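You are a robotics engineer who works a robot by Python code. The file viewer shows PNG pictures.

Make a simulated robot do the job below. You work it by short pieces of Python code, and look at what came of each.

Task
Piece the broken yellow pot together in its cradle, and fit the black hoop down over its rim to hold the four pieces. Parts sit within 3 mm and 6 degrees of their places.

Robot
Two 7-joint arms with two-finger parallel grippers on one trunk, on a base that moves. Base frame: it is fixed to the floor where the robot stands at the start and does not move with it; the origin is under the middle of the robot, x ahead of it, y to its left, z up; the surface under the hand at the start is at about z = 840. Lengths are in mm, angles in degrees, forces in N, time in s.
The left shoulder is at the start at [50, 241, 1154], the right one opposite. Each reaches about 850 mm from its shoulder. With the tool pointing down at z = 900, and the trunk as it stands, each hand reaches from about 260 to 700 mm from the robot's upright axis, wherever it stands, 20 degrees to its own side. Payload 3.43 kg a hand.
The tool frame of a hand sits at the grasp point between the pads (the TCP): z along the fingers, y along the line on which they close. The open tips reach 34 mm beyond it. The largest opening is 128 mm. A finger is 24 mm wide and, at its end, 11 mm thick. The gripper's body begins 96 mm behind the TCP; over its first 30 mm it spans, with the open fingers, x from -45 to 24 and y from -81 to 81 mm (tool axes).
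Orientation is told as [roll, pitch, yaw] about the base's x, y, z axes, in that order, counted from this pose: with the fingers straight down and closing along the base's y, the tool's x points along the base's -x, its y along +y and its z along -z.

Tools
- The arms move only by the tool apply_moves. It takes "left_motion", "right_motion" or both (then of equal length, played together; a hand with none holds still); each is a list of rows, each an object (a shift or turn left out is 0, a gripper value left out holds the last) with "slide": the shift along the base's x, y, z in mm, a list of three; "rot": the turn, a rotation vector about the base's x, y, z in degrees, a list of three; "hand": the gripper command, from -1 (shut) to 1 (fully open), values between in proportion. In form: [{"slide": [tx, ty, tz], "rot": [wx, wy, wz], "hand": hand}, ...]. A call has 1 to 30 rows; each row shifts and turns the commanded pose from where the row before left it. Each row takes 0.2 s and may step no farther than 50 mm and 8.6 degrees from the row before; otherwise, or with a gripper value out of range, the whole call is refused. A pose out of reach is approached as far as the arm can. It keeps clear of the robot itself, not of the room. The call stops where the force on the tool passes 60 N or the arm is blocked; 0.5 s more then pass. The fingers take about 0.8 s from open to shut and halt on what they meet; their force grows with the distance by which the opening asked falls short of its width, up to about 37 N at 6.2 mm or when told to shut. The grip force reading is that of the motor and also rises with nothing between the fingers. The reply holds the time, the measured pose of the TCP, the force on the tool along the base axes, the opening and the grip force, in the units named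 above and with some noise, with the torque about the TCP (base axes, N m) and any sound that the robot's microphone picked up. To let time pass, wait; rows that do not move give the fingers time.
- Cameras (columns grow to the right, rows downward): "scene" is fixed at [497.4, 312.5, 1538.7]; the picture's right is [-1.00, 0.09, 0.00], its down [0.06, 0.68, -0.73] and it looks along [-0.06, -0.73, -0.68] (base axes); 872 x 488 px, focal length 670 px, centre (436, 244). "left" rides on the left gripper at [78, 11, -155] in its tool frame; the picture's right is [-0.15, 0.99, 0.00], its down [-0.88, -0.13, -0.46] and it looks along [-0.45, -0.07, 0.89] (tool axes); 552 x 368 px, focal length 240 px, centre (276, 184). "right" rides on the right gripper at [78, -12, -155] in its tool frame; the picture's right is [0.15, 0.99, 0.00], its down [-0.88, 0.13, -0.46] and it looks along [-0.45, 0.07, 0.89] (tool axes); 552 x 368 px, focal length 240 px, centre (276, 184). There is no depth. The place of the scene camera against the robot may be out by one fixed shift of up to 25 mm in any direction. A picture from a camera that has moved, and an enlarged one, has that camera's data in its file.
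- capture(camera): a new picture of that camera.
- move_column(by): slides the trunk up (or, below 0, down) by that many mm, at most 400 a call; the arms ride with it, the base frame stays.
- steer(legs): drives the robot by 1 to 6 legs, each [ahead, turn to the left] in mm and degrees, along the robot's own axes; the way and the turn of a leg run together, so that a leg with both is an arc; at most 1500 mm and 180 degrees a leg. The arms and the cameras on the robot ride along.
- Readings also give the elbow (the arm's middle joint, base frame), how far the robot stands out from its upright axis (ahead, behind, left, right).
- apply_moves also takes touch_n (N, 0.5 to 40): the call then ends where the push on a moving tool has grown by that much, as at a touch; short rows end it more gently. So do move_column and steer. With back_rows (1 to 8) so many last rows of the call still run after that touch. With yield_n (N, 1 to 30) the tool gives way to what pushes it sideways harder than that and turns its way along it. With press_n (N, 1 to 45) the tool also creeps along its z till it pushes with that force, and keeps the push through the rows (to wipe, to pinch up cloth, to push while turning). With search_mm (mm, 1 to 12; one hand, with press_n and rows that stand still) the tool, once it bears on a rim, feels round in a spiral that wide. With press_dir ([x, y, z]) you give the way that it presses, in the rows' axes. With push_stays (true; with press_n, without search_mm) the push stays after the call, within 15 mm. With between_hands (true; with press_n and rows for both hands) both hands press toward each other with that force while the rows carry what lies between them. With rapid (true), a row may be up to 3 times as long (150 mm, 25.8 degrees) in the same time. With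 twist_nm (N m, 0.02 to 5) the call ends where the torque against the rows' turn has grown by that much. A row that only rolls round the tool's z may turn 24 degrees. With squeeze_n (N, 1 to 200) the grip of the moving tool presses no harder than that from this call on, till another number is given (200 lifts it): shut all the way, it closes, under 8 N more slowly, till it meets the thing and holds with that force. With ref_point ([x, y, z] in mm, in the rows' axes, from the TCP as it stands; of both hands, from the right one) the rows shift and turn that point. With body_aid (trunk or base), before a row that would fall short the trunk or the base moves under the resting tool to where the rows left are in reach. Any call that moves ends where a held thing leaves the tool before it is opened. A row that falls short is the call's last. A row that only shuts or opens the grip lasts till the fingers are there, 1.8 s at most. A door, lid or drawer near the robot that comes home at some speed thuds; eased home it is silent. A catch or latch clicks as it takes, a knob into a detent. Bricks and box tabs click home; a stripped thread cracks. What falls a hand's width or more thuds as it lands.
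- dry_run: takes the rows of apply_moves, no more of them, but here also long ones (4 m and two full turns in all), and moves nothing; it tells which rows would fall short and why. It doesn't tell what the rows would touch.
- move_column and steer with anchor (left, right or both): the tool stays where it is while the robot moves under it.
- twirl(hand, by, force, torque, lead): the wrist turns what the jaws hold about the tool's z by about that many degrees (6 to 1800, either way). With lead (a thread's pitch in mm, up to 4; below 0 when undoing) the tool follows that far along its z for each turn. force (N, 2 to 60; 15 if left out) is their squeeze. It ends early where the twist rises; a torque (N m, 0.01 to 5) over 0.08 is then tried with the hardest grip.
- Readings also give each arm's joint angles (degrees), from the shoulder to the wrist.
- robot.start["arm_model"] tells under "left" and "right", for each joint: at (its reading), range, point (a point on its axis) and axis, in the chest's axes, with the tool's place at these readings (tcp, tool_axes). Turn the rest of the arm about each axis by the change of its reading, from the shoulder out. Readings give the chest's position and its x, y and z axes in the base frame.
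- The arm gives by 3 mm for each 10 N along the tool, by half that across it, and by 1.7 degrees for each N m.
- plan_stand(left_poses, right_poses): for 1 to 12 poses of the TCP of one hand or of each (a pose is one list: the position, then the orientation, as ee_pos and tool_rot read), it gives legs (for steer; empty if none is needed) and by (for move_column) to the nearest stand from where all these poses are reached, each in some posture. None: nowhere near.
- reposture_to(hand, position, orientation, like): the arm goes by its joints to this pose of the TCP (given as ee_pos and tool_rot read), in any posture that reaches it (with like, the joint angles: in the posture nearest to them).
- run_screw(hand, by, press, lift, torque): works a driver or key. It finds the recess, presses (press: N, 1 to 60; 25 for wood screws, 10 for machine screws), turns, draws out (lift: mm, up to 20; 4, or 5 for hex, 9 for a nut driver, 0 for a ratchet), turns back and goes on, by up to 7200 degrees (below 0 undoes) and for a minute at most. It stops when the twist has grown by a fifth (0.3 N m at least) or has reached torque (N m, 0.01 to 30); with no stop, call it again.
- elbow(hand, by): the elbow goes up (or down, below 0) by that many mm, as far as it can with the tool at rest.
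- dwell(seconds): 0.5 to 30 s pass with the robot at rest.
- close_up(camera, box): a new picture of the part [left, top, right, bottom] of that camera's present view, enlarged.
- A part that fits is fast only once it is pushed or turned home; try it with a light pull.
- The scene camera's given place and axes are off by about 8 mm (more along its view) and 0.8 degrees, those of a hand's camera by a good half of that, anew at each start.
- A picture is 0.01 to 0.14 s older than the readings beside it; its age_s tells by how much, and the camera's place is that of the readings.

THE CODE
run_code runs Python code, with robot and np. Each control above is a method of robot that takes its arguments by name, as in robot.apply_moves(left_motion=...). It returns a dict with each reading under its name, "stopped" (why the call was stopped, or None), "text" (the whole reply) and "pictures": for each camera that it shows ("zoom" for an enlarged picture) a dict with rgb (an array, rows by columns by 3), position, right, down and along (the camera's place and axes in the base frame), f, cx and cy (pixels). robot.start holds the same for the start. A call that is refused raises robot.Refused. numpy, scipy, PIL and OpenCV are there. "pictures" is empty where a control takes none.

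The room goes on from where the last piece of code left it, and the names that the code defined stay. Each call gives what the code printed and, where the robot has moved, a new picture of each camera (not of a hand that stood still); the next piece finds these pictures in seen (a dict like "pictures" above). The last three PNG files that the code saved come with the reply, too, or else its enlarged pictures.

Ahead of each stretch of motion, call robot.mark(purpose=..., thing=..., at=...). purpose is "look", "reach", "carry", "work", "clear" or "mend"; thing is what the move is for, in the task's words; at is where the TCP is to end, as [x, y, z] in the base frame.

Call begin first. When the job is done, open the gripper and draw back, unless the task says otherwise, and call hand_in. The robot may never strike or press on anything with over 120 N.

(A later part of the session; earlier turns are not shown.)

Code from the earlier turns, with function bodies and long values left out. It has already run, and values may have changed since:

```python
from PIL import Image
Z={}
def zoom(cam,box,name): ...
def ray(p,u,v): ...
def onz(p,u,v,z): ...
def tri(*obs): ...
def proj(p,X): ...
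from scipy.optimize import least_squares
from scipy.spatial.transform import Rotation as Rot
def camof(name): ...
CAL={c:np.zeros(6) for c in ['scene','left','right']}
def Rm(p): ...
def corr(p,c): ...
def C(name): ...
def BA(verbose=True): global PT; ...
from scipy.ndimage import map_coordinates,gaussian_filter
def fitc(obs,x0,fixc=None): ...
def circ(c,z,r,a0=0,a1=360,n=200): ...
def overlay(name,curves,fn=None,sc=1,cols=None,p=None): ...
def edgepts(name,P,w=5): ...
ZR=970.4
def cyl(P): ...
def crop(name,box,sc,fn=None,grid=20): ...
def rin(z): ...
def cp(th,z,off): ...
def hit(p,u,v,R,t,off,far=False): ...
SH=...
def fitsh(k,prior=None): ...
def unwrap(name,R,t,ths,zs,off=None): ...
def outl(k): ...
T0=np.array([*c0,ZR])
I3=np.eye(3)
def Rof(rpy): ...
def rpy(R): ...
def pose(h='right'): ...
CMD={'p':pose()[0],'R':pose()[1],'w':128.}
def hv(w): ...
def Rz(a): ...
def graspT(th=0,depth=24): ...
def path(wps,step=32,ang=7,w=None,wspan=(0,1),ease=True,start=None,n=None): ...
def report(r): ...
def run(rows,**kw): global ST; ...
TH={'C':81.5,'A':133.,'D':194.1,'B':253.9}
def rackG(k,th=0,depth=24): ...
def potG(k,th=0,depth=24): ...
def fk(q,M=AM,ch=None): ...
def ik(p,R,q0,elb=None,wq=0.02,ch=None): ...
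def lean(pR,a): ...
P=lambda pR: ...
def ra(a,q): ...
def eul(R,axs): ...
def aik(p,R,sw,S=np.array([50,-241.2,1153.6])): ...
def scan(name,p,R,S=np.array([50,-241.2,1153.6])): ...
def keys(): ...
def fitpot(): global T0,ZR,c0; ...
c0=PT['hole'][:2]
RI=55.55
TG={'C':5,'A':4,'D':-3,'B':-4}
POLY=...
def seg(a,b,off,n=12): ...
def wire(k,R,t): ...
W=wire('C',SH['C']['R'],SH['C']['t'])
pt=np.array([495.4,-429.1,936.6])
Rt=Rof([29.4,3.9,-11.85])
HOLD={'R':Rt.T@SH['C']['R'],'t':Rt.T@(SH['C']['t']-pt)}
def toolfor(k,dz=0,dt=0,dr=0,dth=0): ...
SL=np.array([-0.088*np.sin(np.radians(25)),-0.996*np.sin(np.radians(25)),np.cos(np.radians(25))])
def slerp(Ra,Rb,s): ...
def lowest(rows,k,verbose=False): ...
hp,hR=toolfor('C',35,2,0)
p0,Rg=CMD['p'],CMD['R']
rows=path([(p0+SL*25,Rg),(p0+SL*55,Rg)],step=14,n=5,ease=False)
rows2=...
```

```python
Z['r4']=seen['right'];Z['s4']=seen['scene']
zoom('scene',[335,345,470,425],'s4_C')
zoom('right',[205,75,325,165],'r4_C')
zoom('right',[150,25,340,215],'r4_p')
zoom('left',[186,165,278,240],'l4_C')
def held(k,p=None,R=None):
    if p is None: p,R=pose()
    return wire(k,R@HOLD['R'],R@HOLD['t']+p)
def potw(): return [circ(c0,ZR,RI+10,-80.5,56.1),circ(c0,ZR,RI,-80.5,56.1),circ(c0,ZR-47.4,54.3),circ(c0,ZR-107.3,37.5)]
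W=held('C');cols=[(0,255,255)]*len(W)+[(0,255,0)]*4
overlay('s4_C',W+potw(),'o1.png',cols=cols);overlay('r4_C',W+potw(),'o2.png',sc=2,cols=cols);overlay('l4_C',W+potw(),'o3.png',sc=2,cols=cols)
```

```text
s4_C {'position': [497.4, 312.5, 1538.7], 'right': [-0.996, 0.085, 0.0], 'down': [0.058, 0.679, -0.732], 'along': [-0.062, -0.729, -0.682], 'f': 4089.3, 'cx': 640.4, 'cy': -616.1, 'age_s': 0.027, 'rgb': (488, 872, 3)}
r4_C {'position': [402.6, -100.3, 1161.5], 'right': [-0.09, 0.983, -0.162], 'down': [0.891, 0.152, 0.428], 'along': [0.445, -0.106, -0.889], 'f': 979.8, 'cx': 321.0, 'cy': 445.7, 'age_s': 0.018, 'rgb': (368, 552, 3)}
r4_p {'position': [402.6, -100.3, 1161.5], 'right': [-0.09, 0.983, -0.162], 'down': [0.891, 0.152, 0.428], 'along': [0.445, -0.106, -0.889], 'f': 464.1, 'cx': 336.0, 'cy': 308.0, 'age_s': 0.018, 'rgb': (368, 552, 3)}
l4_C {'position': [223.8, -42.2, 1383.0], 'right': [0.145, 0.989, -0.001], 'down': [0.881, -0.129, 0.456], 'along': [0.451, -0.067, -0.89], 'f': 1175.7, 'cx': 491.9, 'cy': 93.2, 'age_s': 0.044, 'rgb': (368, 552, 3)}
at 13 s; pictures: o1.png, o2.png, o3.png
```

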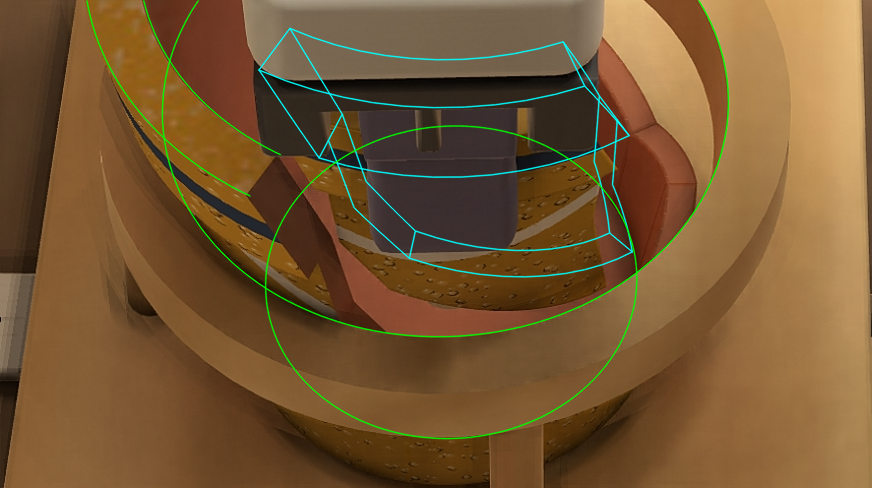

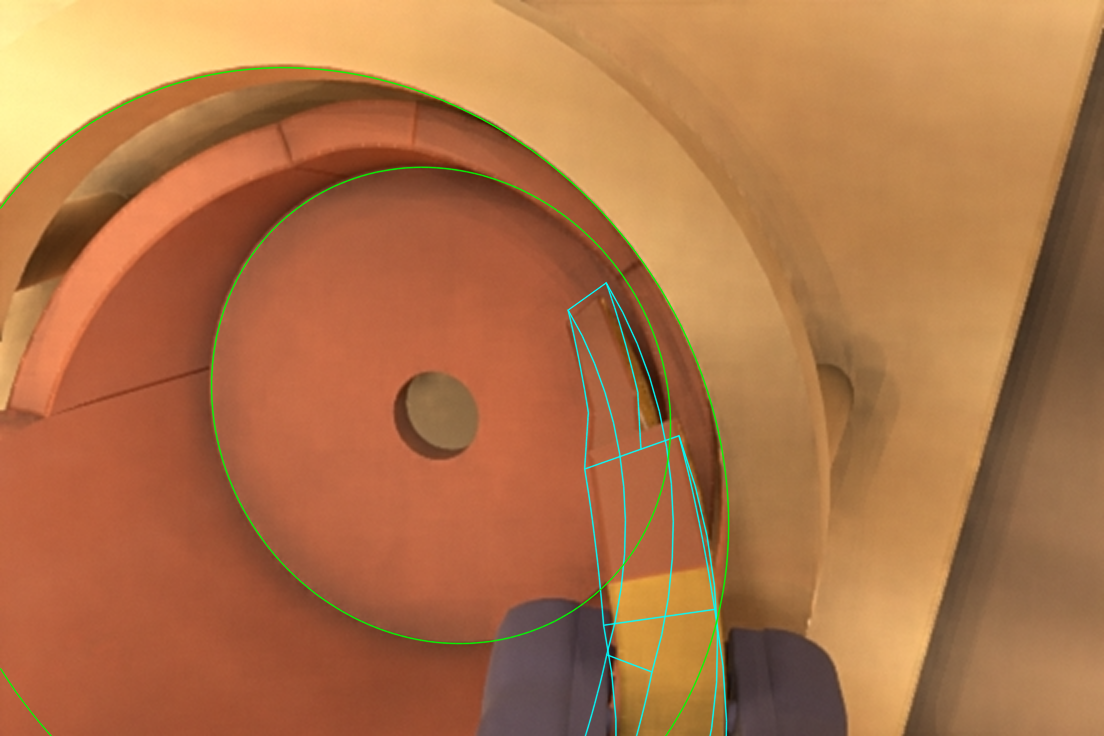

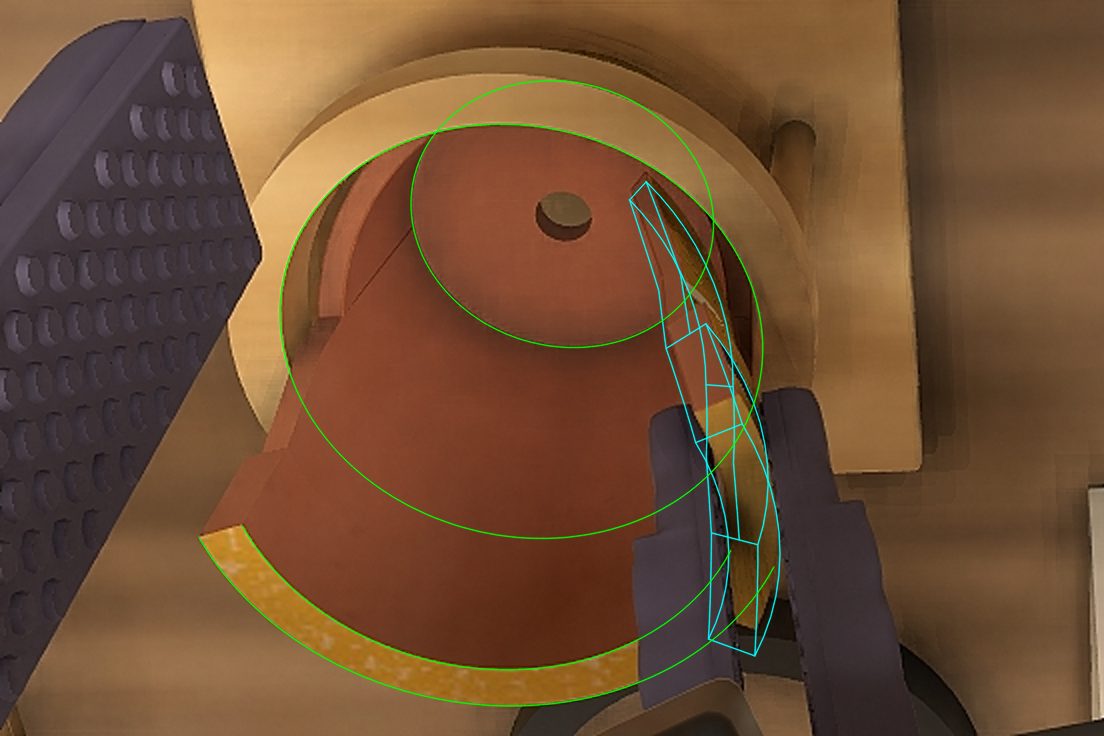

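```python
zoom('right',[250,100,310,165],'r4_C2');zoom('left',[232,180,275,240],'l4_C2')
crop('s4_C',(260,90,680,350),2.5,'o1.png')
crop('r4_C2',(130,0,430,368),2.5,'o2.png');crop('l4_C2',(130,0,430,368),2.5,'o3.png')
```

```text
r4_C2 {'position': [402.6, -100.3, 1161.5], 'right': [-0.09, 0.983, -0.162], 'down': [0.891, 0.152, 0.428], 'along': [0.445, -0.106, -0.889], 'f': 1356.6, 'cx': 253.4, 'cy': 475.6, 'age_s': 0.018, 'rgb': (368, 552, 3)}
l4_C2 {'position': [223.8, -42.2, 1383.0], 'right': [0.145, 0.989, -0.001], 'down': [0.881, -0.129, 0.456], 'along': [0.451, -0.067, -0.89], 'f': 1469.6, 'cx': 414.0, 'cy': 24.5, 'age_s': 0.044, 'rgb': (368, 552, 3)}
at 13 s; pictures: o1.png, o2.png, o3.png
```

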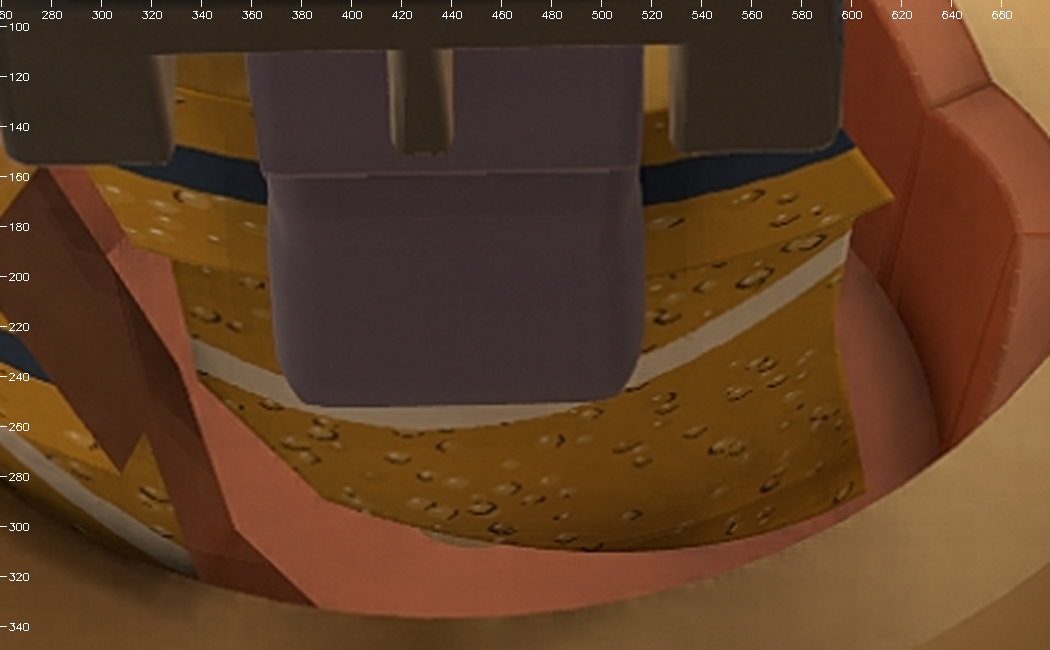

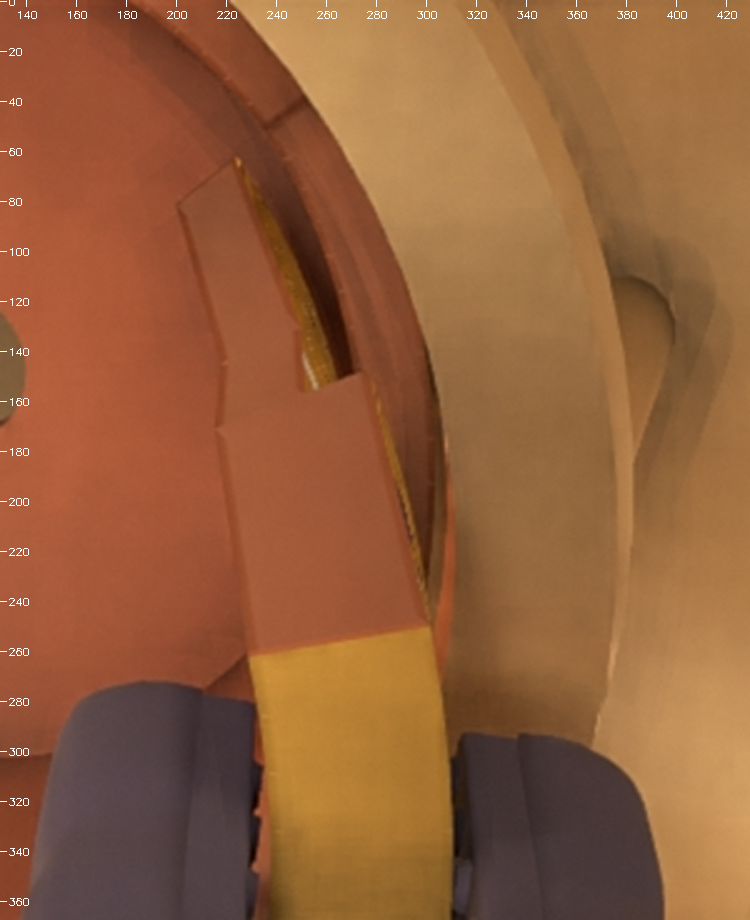

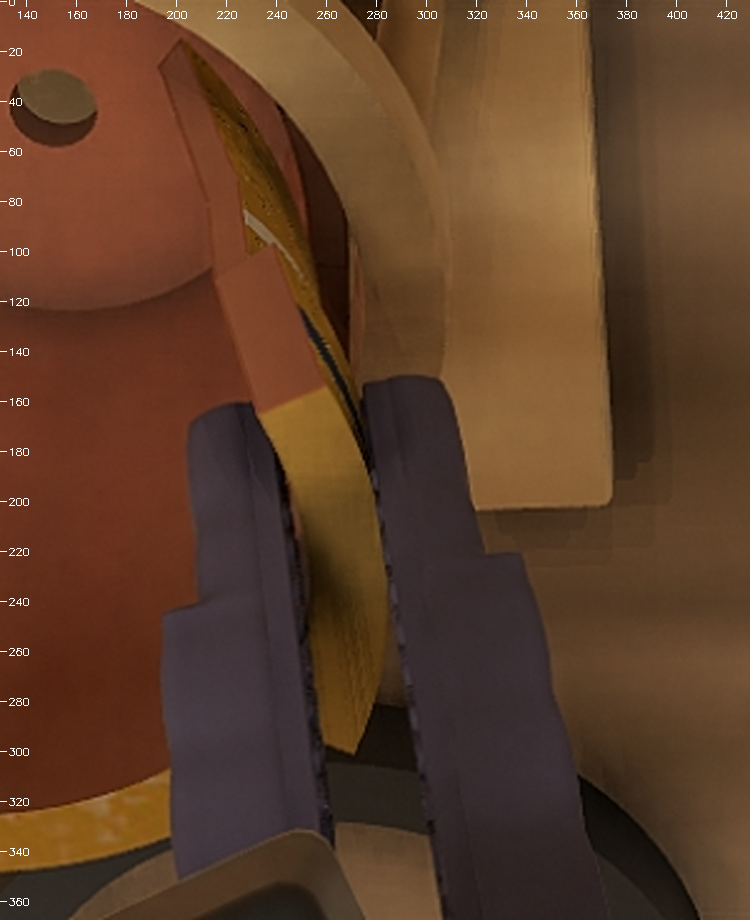

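```python
def fitpose(k,obs,R,t,free=(),sig=(10,10),verbose=True):
    """obs: (image,u,v,edge,index,offset)"""
    cams={o[0]:C(o[0]) for o in obs};pv=R@cp(0,-25,5)+t
    def un(x):
        dR=Rot.from_rotvec(np.radians(x[3:6])).as_matrix();return dR@R,dR@(t-pv)+pv+x[:3]
    def res(x):
        R2,t2=un(x);r=[]
        for a,u,v,e,i,off in obs:
            th,z=POLY[k][e][i]
            if (e,i) in free: j=6+2*free.index((e,i));th+=x[j];z+=x[j+1]
            P=R2@cp(th,z,off)+t2;q=cams[a];r+=list((proj(q,P)[0]-[u,v])*np.linalg.norm(P-q['position'])/q['f']/.4)
        return np.r_[r,x[:3]/sig[0],x[3:6]/sig[1],x[6:]/4]
    s=least_squares(res,np.zeros(6+2*len(free)),loss='soft_l1')
    if verbose: print('d',s.x,'res mm',np.round(s.fun[:2*len(obs)]*.4,1).reshape(-1,2).tolist())
    for j,(e,i) in enumerate(free): POLY[k][e][i]=tuple(np.array(POLY[k][e][i])+s.x[6+2*j:8+2*j])
    return un(s.x)
def placeerr(k,R,t):
    Rs=Rz(TH[k]);a=np.radians(TH[k]);B=np.array([[np.cos(a),np.sin(a),0],[-np.sin(a),np.cos(a),0],[0,0,1]])
    print('rot err (radial,tang,z)',B@np.degrees(Rot.from_matrix(R@Rs.T).as_rotvec()))
    for n,P in [('mid',cp(0,-40,3))]+[(e+str(i),cp(*POLY[k][e][i],3)) for e in 'LR' for i in (0,3)]:
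        d=R@P+t-(Rs@P+T0);b=np.arctan2(*(Rs@P)[1::-1]);print('  ',n,'r,t,z',np.array([d[0]*np.cos(b)+d[1]*np.sin(b),-d[0]*np.sin(b)+d[1]*np.cos(b),d[2]]))
TI=0.4
ob=[('r4_C2',301,250,'R',0,10),('r4_C2',229,262,'R',0,TI),('r4_C2',275,148,'R',1,10),('r4_C2',215,171,'R',1,TI),('r4_C2',224,62,'R',3,6),('r4_C2',200,82,'R',3,TI),
('l4_C2',260,154,'R',0,10),('l4_C2',233,165,'R',0,TI),('l4_C2',238,98,'R',1,10),('l4_C2',216,113,'R',1,TI),('l4_C2',203,15,'R',3,6),('l4_C2',193,27,'R',3,TI),('l4_C2',271,301,'L',0,10),
('s4_C',617,169,'R',1,10),('s4_C',605,286,'R',3,6),('s4_C',388,288,'L',3,6),('s4_C',338,240,'L',2,6),('s4_C',314,188,'L',1,10),('s4_C',593,213,'R',2,6)]
p,R=pose()
Rs,ts=fitpose('C',ob,R@HOLD['R'],R@HOLD['t']+p,free=[('R',3)]);print(POLY['C']);placeerr('C',Rs,ts)
W=wire('C',Rs,ts);cols=[(0,255,255)]*len(W)+[(0,255,0)]*4
overlay('s4_C',W+potw(),'o1.png',cols=cols);overlay('r4_C',W+potw(),'o2.png',sc=2,cols=cols);overlay('r4_p',potw(),'o3.png',sc=2)
```

```text
d [ 1.46 -0.92 -9.97  0.42 -3.05  1.82  2.2  -2.68] res mm [[-0.2, 0.2], [0.2, 0.3], [0.1, 0.4], [0.3, 0.4], [0.0, 0.6], [0.4, 0.2], [-0.2, -0.3], [-0.2, 0.0], [0.0, -0.6], [-0.2, -0.4], [-0.6, -0.0], [-0.0, -0.3], [0.2, 0.0], [0.2, -0.3], [0.0, -0.2], [0.3, 0.1], [0.2, -0.4], [-0.3, -0.1], [0.0, 0.5]]
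{'L': [(-24.8, 0), (-17.5, -25.2), (-15.1, -49), (-5.1, -65)], 'R': [(24.8, 0), (34.6, -25.2), (36.7, -50.5), (np.float64(50.697517404615766), np.float64(-89.682904714422))]}
rot err (radial,tang,z) [-2.95 -1.04  1.95]
   mid r,t,z [-1.95 -0.02 24.16]
   L0 r,t,z [-2.6   1.13 25.4 ]
   L3 r,t,z [-1.2  -1.56 24.34]
   R0 r,t,z [-2.37  3.32 22.86]
   R3 r,t,z [-4.03 -0.56 22.08]
at 13 s; pictures: o1.png, o2.png, o3.png
```

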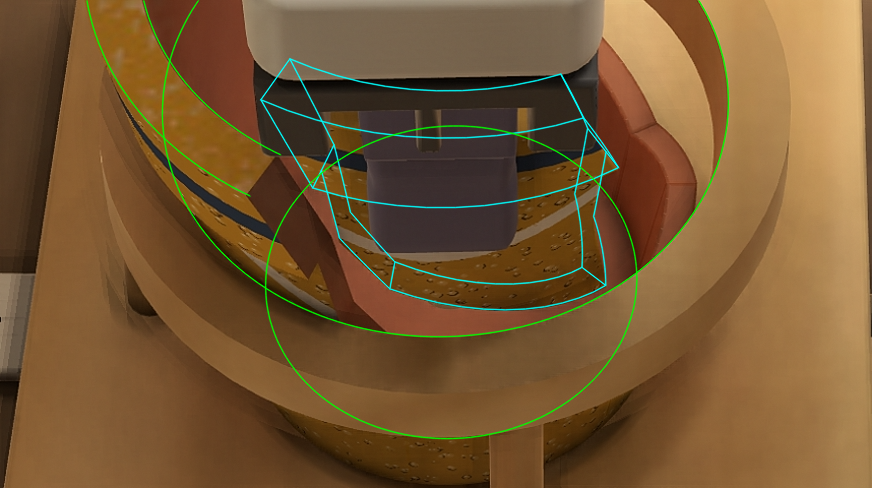

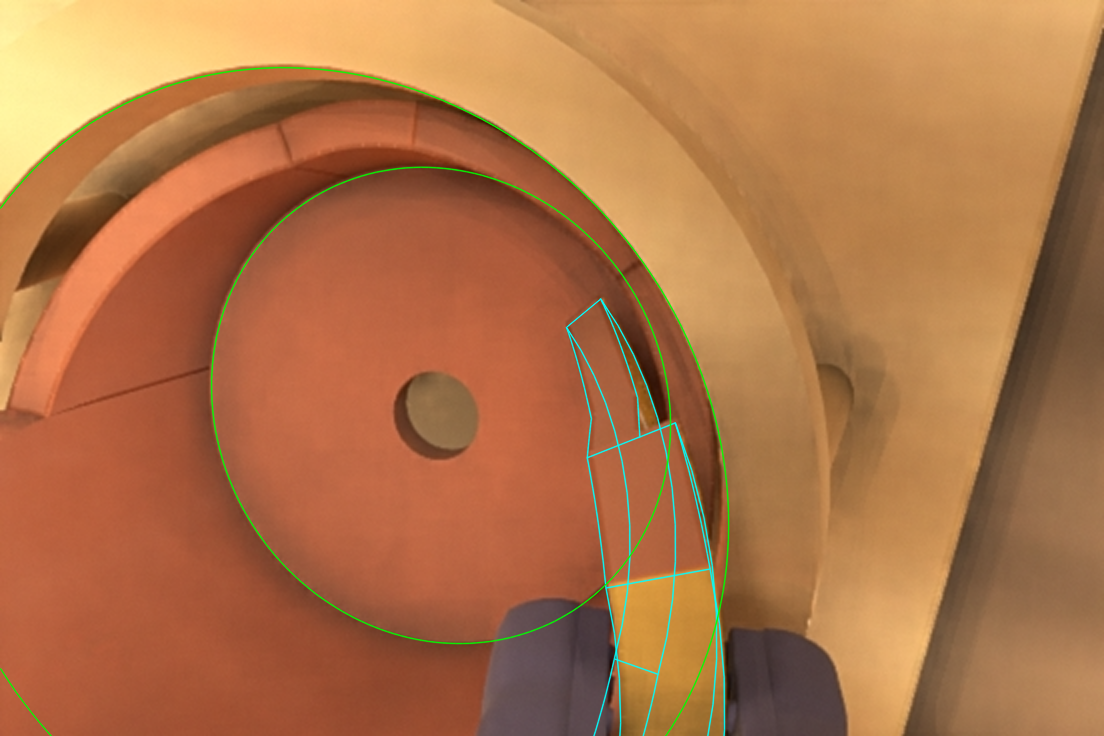

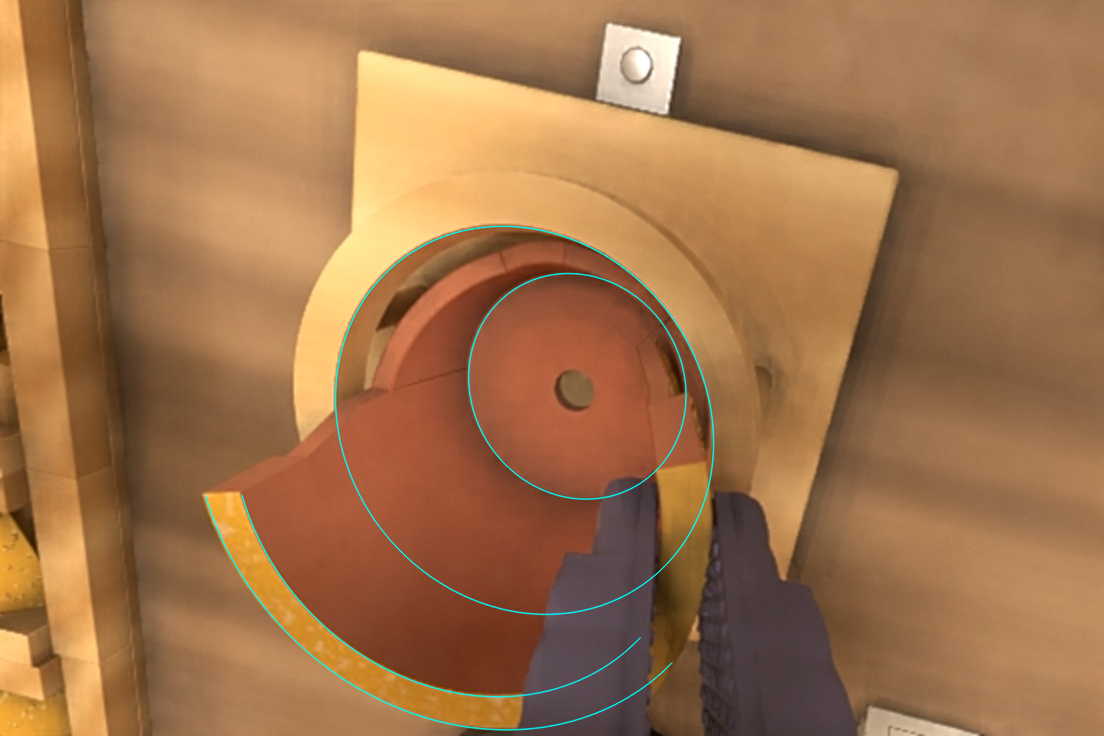

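```python
for n,(u,v,o) in {'notch CA in':(623/2,277/2,TI),'notch CA out':(640/2,262/2,6),'AD in':(413/2,147/2,TI),'AD out':(416/2,101/2,6),'DB in':(292/2,163/2,TI),'DB out':(279/2,124/2,6),'Bw in':(48/2,416/2,TI)}.items():
    print(n,hit(C('r4_C'),u,v,I3,T0,o,True))
print('wall +y edge',[np.round(hit(C('s4_C'),u,v,I3,T0,o),1).tolist() for u,v,o in [(248,194,10),(308,278,10),(317,263,6),(338,320,6)]])
for a,b,o in [((353,301),None,TI),((386,332),None,TI),((330,235),None,TI)]: print(hit(C('s4_C'),*a,I3,T0,o))
zoom('right',[0,0,150,245],'r4_rack')
zoom('scene',[238,205,368,295],'s4_r1')
zoom('scene',[238,205,368,290],'s4_r1');
d=np.abs(Z['s4_r1']['rgb'].astype(int)-Z['s_r1']['rgb']).clip(0,255).astype(np.uint8);Image.fromarray(d*2).save('o1.png')
zoom('right',[30,0,130,140],'r4_slot')
```

```text
notch CA in [ -24.51 -294.69]
notch CA out [ -27.58 -323.69]
AD in [169.49 -57.08]
AD out [172.29 -63.73]
DB in [-157.36  -83.39]
DB out [-156.86  -84.89]
Bw in [-94.65 -63.94]
wall +y edge [[55.9, 0.3], [63.4, -25.3], [63.2, -26.4], [64.8, -48.5]]
[ 65.36 -50.34]
[ 72.18 -60.45]
[ 63.38 -24.76]
r4_rack {'position': [402.6, -100.3, 1161.5], 'right': [-0.09, 0.983, -0.162], 'down': [0.891, 0.152, 0.428], 'along': [0.445, -0.106, -0.889], 'f': 359.9, 'cx': 414.6, 'cy': 276.4, 'age_s': 0.018, 'rgb': (368, 552, 3)}
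s4_r1 {'position': [497.4, 312.5, 1538.7], 'right': [-0.996, 0.085, 0.0], 'down': [0.058, 0.679, -0.732], 'along': [-0.062, -0.729, -0.682], 'f': 3635.0, 'cx': 1157.2, 'cy': 211.5, 'age_s': 0.027, 'rgb': (488, 872, 3)}
s4_r1 {'position': [497.4, 312.5, 1538.7], 'right': [-0.996, 0.085, 0.0], 'down': [0.058, 0.679, -0.732], 'along': [-0.062, -0.729, -0.682], 'f': 3848.8, 'cx': 1199.6, 'cy': 223.9, 'age_s': 0.027, 'rgb': (488, 872, 3)}
r4_slot {'position': [402.6, -100.3, 1161.5], 'right': [-0.09, 0.983, -0.162], 'down': [0.891, 0.152, 0.428], 'along': [0.445, -0.106, -0.889], 'f': 629.8, 'cx': 725.5, 'cy': 483.7, 'age_s': 0.018, 'rgb': (368, 552, 3)}
at 13 s; pictures: s4_r1.png, o1.png, r4_slot.png
```

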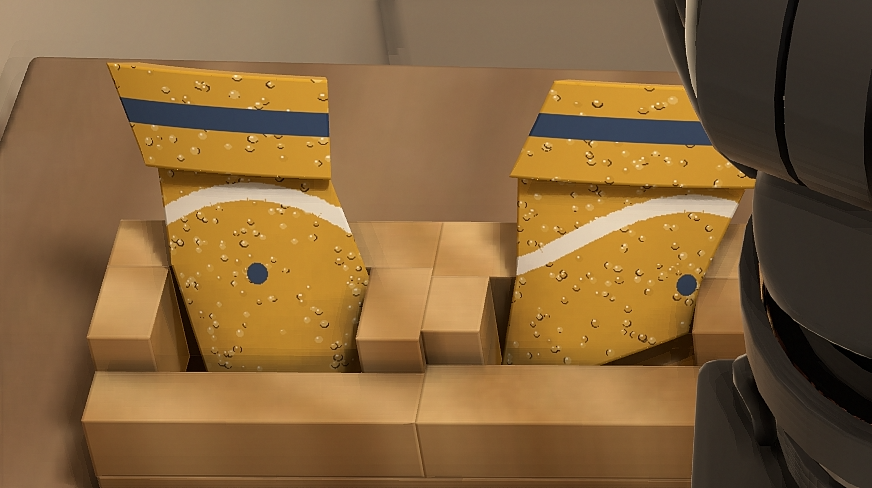

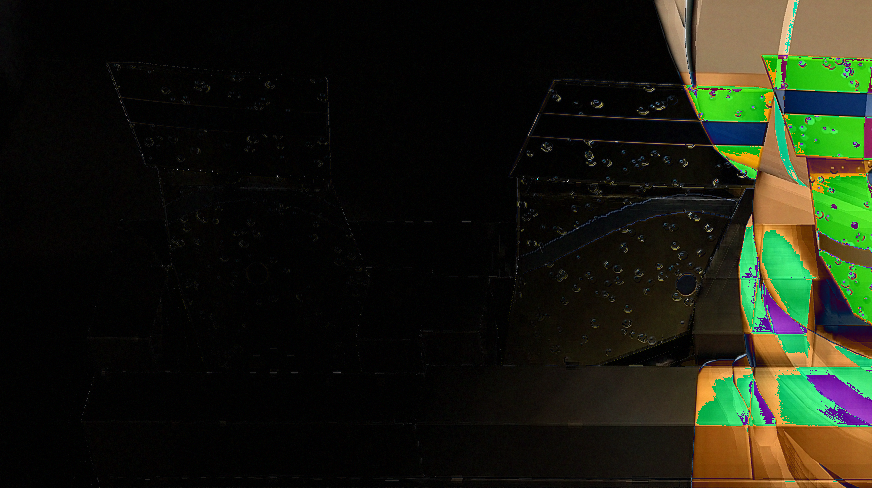

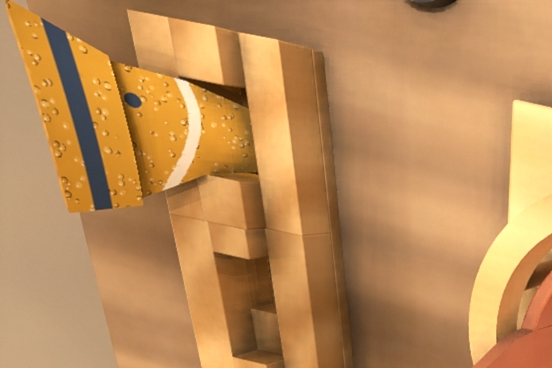

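```python
for th,z in [(132.2,-89.7),(131,-89.7),(133.4,-89.7)]:
    print(th,proj(C('r4_C2'),[cp(th,z,TI)+T0,cp(th,z,6)+T0]).ravel(),'seen (237,50) (252,38)')
print('hole',proj(C('r4_C'),PT['hole']),'seen',(436/2,416/2))
print('Bw',proj(C('r4_C'),cp(-94.4,-63.6,TI)+T0),'seen',(24,208))
print('DB',tri((C('r4_C'),146,81.5),(C('s_p4'),640,77)),cyl(tri((C('r4_C'),146,81.5),(C('s_p4'),640,77))[0]))
print('AD',cyl(tri((C('r4_C'),206.5,73.5),(C('s_p4'),680,128))[0]),cyl(tri((C('r4_C'),208,50.5),(C('s_p4'),709,128))[0]))
print('lip rear edge',onz(C('r4_slot'),240,33,866.4),onz(C('r4_slot'),215,27,878.3),onz(C('r4_slot'),171,17,878.3))
```

```text
132.2 [236.58  50.67 257.93  34.13] seen (237,50) (252,38)
131 [239.02  54.18 260.7   38.17] seen (237,50) (252,38)
133.4 [234.07  47.21 255.07  30.15] seen (237,50) (252,38)
hole [[219.63 208.25]] seen (218.0, 208.0)
Bw [[ 23.26 208.91]] seen (24, 208)
DB (array([ 440.09, -195.58,  880.13]), [0.2, 0.2]) [  41.9  -154.85  -88.08]
AD [ 43.41 175.86 -76.29] [ 49.01 176.43 -77.14]
lip rear edge [ 368.73 -372.81  866.4 ] [ 368.7  -373.42  878.3 ] [ 366.37 -393.87  878.3 ]
at 13 s; pictures: none, as the robot has not moved
```

```python
def sethold(Rs,ts):
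    HOLD['R']=CMD['R'].T@Rs;HOLD['t']=CMD['R'].T@(ts-CMD['p'])
sethold(Rs,ts)
a=toolfor('C',16,1,-.3);b=toolfor('C',7,.5,0);print(a[0],b[0],rpy(b[1]))
robot.mark(purpose='carry',thing='first piece of the yellow pot',at=toolfor('C')[0].round().tolist())
r=run(path([a,b],step=6,ang=2.5))
def look3(tag,k,sbox,rbox,lbox):
    zoom('scene',sbox,'s'+tag);zoom('right',rbox,'r'+tag);zoom('left',lbox,'l'+tag)
    W=wire(k,CMD['R']@HOLD['R'],CMD['R']@HOLD['t']+CMD['p']);cols=[(0,255,255)]*len(W)+[(0,255,0)]*4
    overlay('s'+tag,W+potw(),'o1.png',cols=cols);overlay('r'+tag,W+potw(),'o2.png',sc=2,cols=cols);overlay('l'+tag,W+potw(),'o3.png',sc=2,cols=cols)
_p=print
def zoom(cam,box,name):
    p=robot.close_up(camera=cam,box=box)['pictures']['zoom'];Z[name]=p;Image.fromarray(p['rgb']).save(name+'.png');return p
look3('5','C',[335,345,470,425],[215,95,315,165],[205,172,290,232])
```

```text
[ 483.24 -115.55  998.79] [ 483.76 -115.28  989.79] [-10.5    3.12  -5.41]
t 14.1 stop None p [484.1, -116.1, 990.8] rot [-10.5, 3.3, -5.2] F [-0.6, -0.1, -0.1] T [0.04, 0.0, 0.01] w 10.7 g 21.8 q [113.2, 17.9, -111.2, 82.6, 112.1, -90.9, 63.6] elb [328.8, -317.0, 1265.4]
["right joints allow a turn about the tool's z of: [120.0, -240.0]"]
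meas-cmd [ 0.34 -0.82  1.01] [0.02 0.17 0.21]
at 14 s; pictures: scene, right, o1.png, o2.png, o3.png
```

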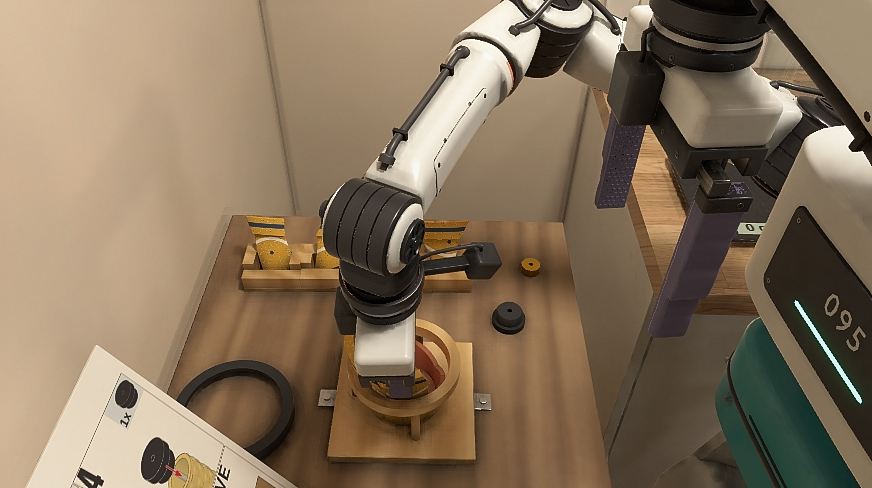

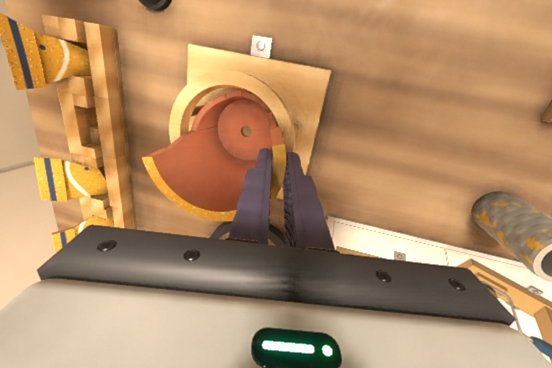

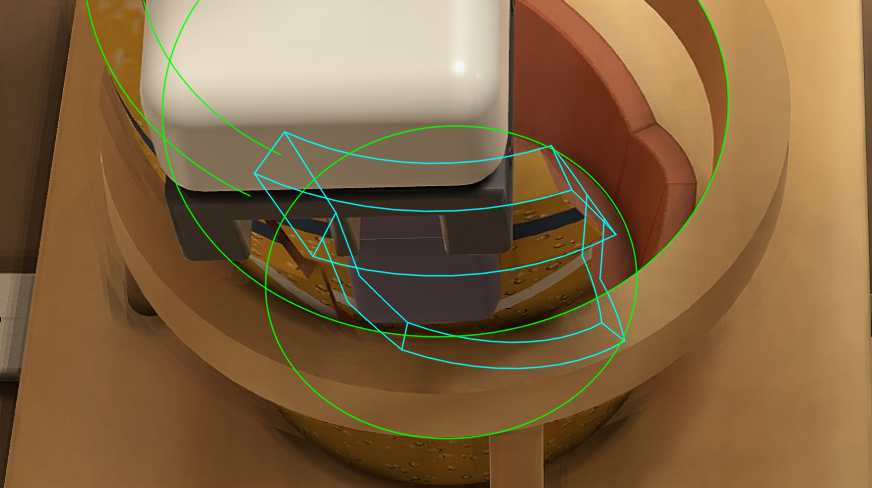

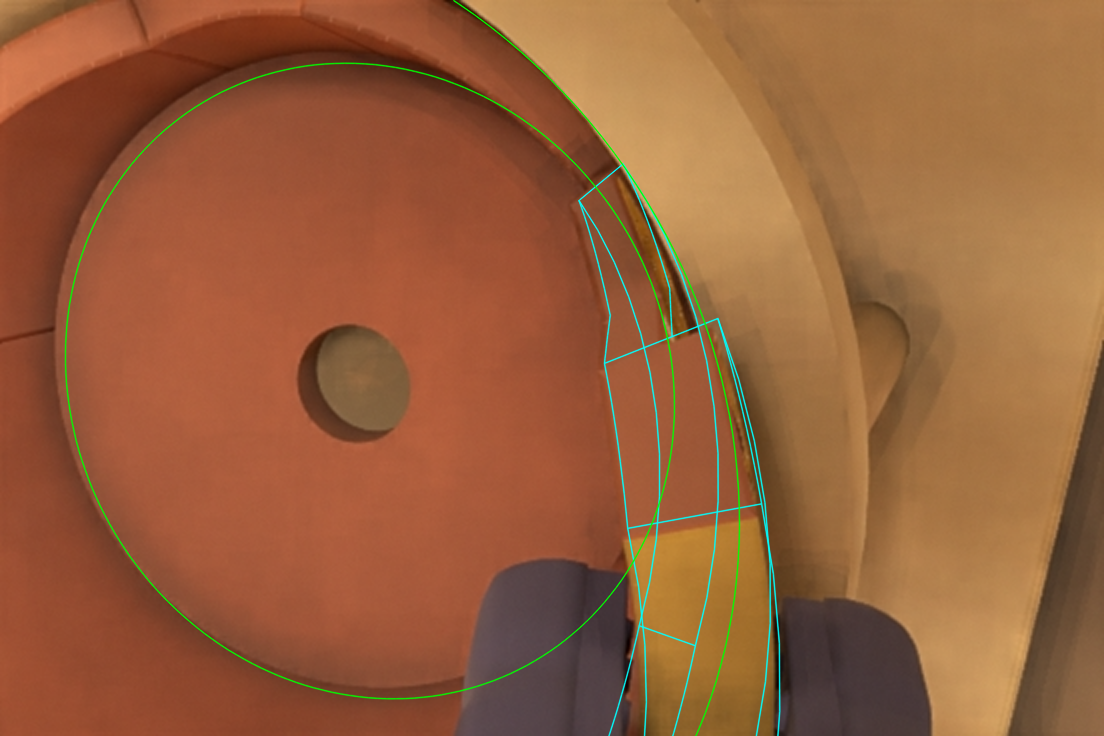

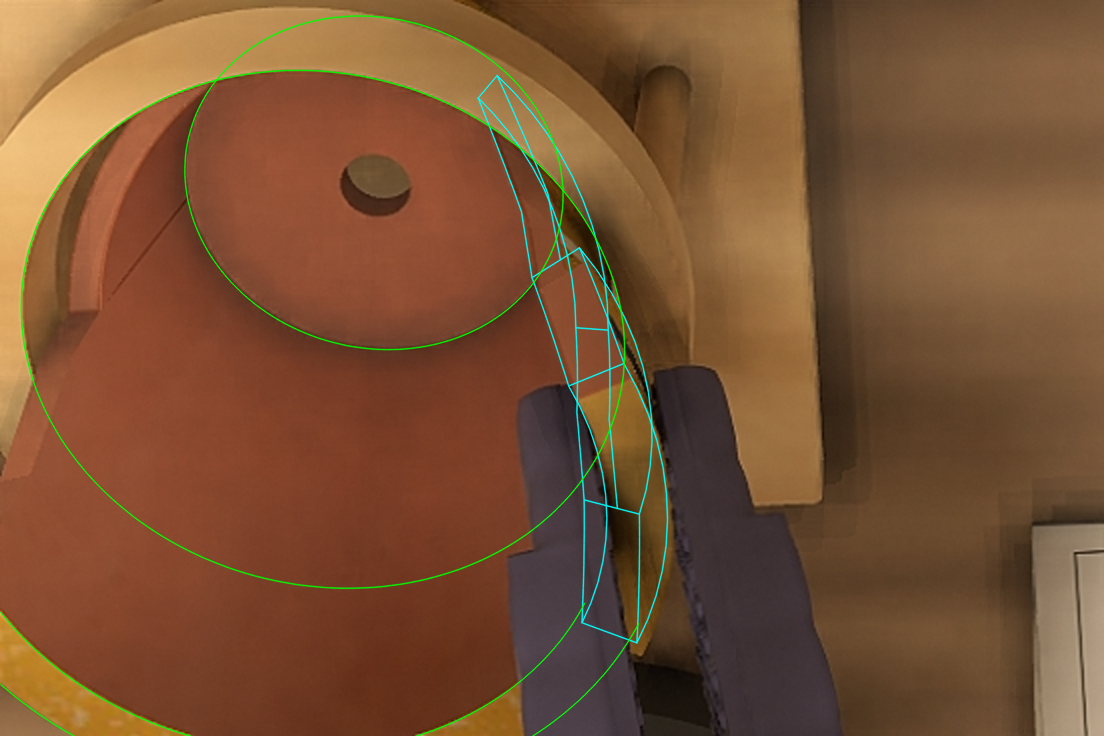

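```python
crop('s5',(220,120,660,350),2.4,'o1.png')
crop('l5',(220,60,400,350),2.6,'o2.png')
crop('r5',(250,60,430,330),2.8,'o3.png')
```

```text
at 14 s; pictures: o1.png, o2.png, o3.png
```

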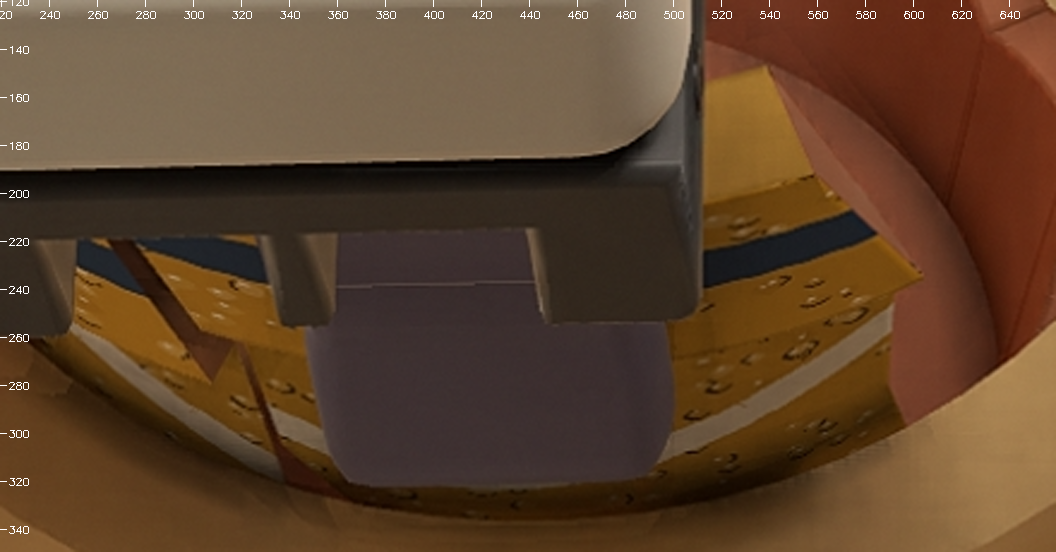

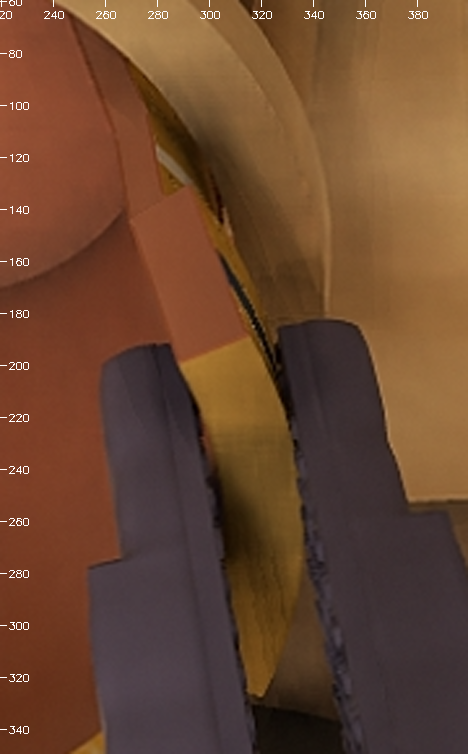

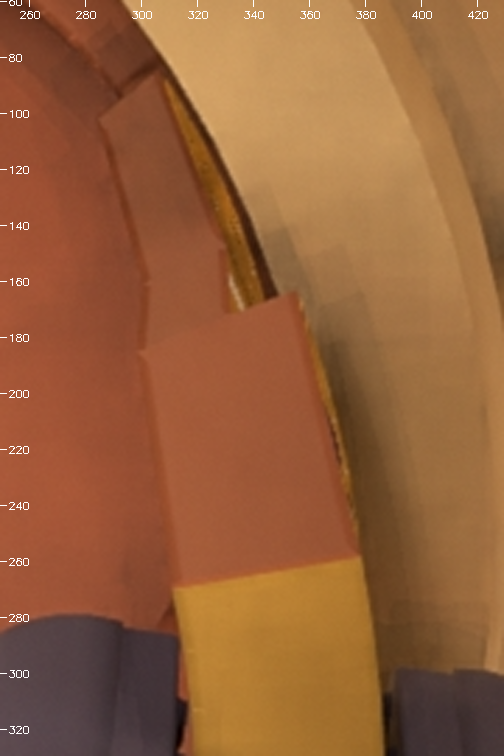

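```python
PC={}
def keyof(name): return (camof(name),)+tuple(np.round(Z[name]['position'],2))+tuple(np.round(Z[name]['along'],4))
def C(name,x=None):
    q=corr(Z[name],CAL[camof(name)]);x=PC.get(keyof(name)) if x is None else x
    if x is not None:
        dR=Rot.from_rotvec(np.radians(x[3:])).as_matrix();pv=q['position']+q['along']*170
        q['position']=dR@(q['position']-pv)+pv+x[:3]
        for a in ('right','down','along'): q[a]=dR@q[a]
    return q
ZRING=920.8;ZFL=860.9
print('ring out',fitc([('s_p3',[(460,190),(809,486),(775,349)]),('s_p4',[(430,350),(809,60)]),('l_p2',[(260,37),(114,165),(408,170)])],[477,-178,925,70])[0])
def edge1(name,P,T,w):
    p=C(name);g=gaussian_filter(p['rgb'].astype(float),(0.8,0.8,0));uv=proj(p,P);t=proj(p,P+T)-uv;t/=np.linalg.norm(t,axis=1)[:,None];n=np.stack([-t[:,1],t[:,0]],1)
    s=np.arange(-w,w+.01,.25);out=[]
    for X,a,b in zip(P,uv,n):
        q=a+s[:,None]*b
        if q.min()<1 or q[:,0].max()>g.shape[1]-2 or q[:,1].max()>g.shape[0]-2: continue
        v=np.stack([map_coordinates(g[...,k],[q[:,1],q[:,0]],order=1) for k in range(3)],1)
        d=np.linalg.norm(v[4:]-v[:-4],axis=1);i=d.argmax()
        if 0<i<len(d)-1 and d[i]>5: out.append((X,q[i+2],b))
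    return out
def fixcam(name,curves,show=None):
    x=np.zeros(6);k=keyof(name);PC[k]=x
    for wmm in (2.2,1.2,.7):
        E=[]
        for cv in curves:
            mm=np.linalg.norm(cv.mean(0)-Z[name]['position'])/Z[name]['f']
            E+=[e+(mm,) for e in edge1(name,cv,np.gradient(cv,axis=0)*.1,max(wmm/mm,2))]
        X=np.array([e[0] for e in E]);U=np.array([e[1] for e in E]);N=np.array([e[2] for e in E]);M=np.array([e[3] for e in E])
        f=lambda x:np.r_[((proj(C(name,x),X)-U)*N).sum(1)*M/.25,x[:3]/1.*2,x[3:]/.15*2]
        s=least_squares(f,x,loss='cauchy');x=s.x;PC[k]=x
    print(name,'cam fix',x,'n',len(E),'med res',np.median(np.abs(s.fun[:-6]))*.25)
    if show: overlay(name,curves,show,sc=2)
    return x
zoom('right',[135,35,335,225],'r5p')
def line(a,b,n=14): return np.linspace(a,b,n)
ZPL=851.1
PLATE={n:np.r_[PT[n][:2],ZPL] for n in ['pl_mm','pl_mp','pl_pp']}
cv5=[circ(c0,ZR,RI+10.1,-79,10,20),circ(c0,ZR,RI,-79,10,20),circ(c0,ZRING,54.3,130,260,30),circ(c0,ZRING,66.2,100,260,30),circ(c0,ZFL,37.5,200,380,30),circ(c0,ZFL,6.9,0,360,16)]
fixcam('r5p',cv5,'o1.png')
ob=[('r5',378,258,'R',0,10),('r5',311,269,'R',0,TI),('r5',356,164,'R',1,10),('r5',299,185,'R',1,TI),('r5',307,84,'R',3,6),('r5',285,103,'R',3,TI),
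('l5',315,189,'R',0,10),('l5',290,199,'R',0,TI),('l5',292,131,'R',1,10),('l5',270,144,'R',1,TI),('l5',320,328,'L',0,10),
('s5',603,233,'R',1,10),('s5',560,193,'R',0,10),('s5',540,147,'R',0,TI),('s5',302,257,'L',1,10),('s5',590,279,'R',2,6)]
Rs,ts=fitpose('C',ob,CMD['R']@HOLD['R'],CMD['R']@HOLD['t']+CMD['p']);placeerr('C',Rs,ts)
```

```text
ring out [ 477.82 -177.21  921.49   66.23]
r5p cam fix [ 1.15  1.25  0.67  0.17 -0.08  0.  ] n 141 med res 0.12870951128928182
d [ 2.03  0.74  1.29 -0.16  0.02 -0.31] res mm [[-0.2, 0.1], [0.2, 0.1], [-0.2, 0.1], [0.1, 0.1], [-0.2, 0.1], [0.1, -0.3], [0.1, -0.2], [-0.4, 0.0], [0.3, -0.3], [-0.0, 0.1], [0.2, -0.0], [0.3, 0.4], [-0.0, -0.4], [0.1, 0.1], [-0.2, -0.3], [-0.1, -0.0]]
rot err (radial,tang,z) [-0.01  0.16 -0.31]
   mid r,t,z [ 0.95 -1.38  8.3 ]
   L0 r,t,z [ 1.42 -0.87  8.3 ]
   L3 r,t,z [ 0.97 -1.28  8.31]
   R0 r,t,z [ 0.5  -1.75  8.29]
   R3 r,t,z [-0.34 -1.56  8.36]
at 14 s; pictures: r5p.png, o1.png
```

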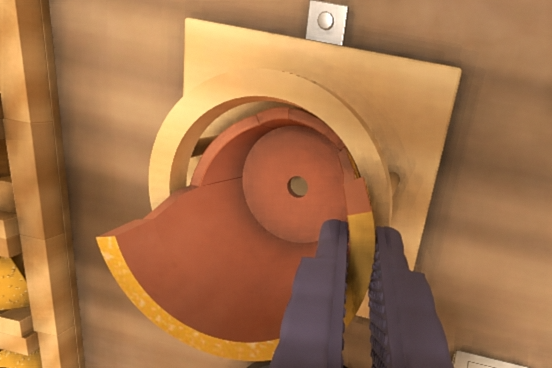

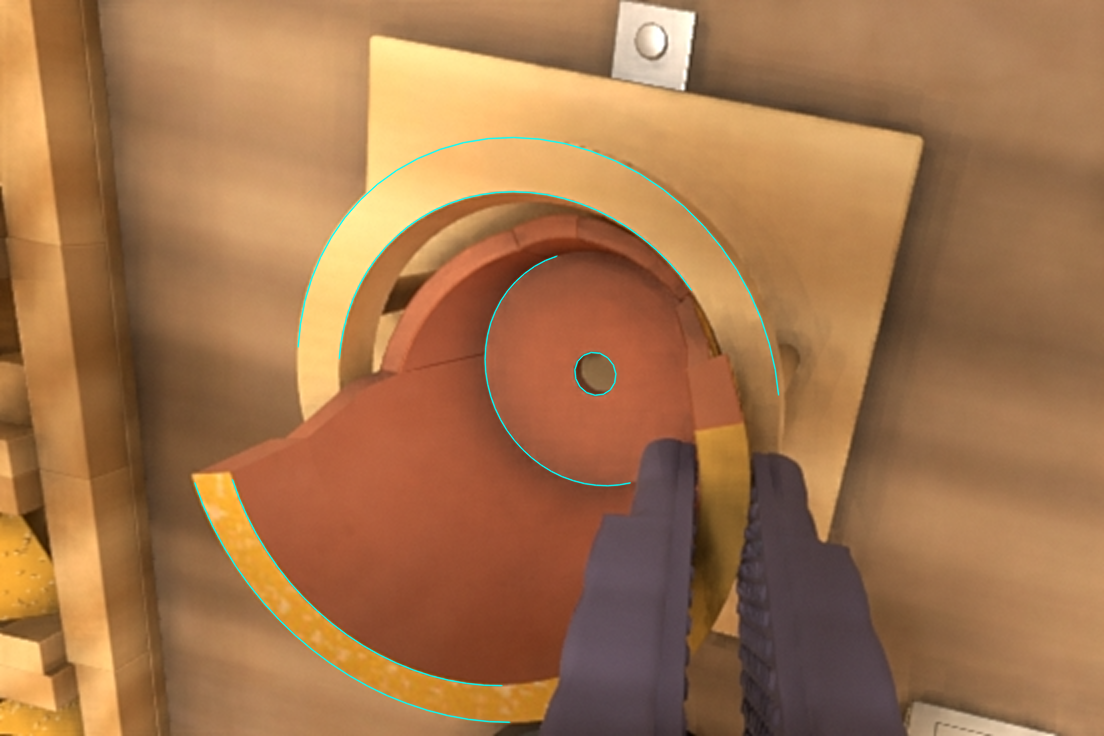

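```python
sethold(Rs,ts)
rows=path([toolfor('C',4,0,0)],n=2,ease=False)
rows+=path([toolfor('C',-2,0,0)],n=5,ease=False,start=toolfor('C',4,0,0))
print('goal',toolfor('C')[0])
r=run(rows,touch_n=4)
look3('6','C',[335,345,470,425],[215,95,315,165],[205,172,290,232])
crop('s6',(220,120,660,350),2.4,'o1.png')
```

```text
goal [ 482.19 -116.18  981.52]
t 15.8 stop None p [482.8, -115.5, 981.7] rot [-10.6, 3.3, -5.3] F [0.6, -0.5, 2.5] T [-0.07, 0.09, -0.03] w 10.7 g 21.7 q [112.4, 18.0, -111.5, 83.3, 111.4, -90.1, 64.2] elb [330.9, -320.3, 1261.4]
["right joints allow a turn about the tool's z of: [120.0, -240.0]"]
meas-cmd [0.61 0.68 2.19] [-0.24  0.2  -0.2 ]
at 16 s; pictures: scene, right, o2.png, o3.png, o1.png
```

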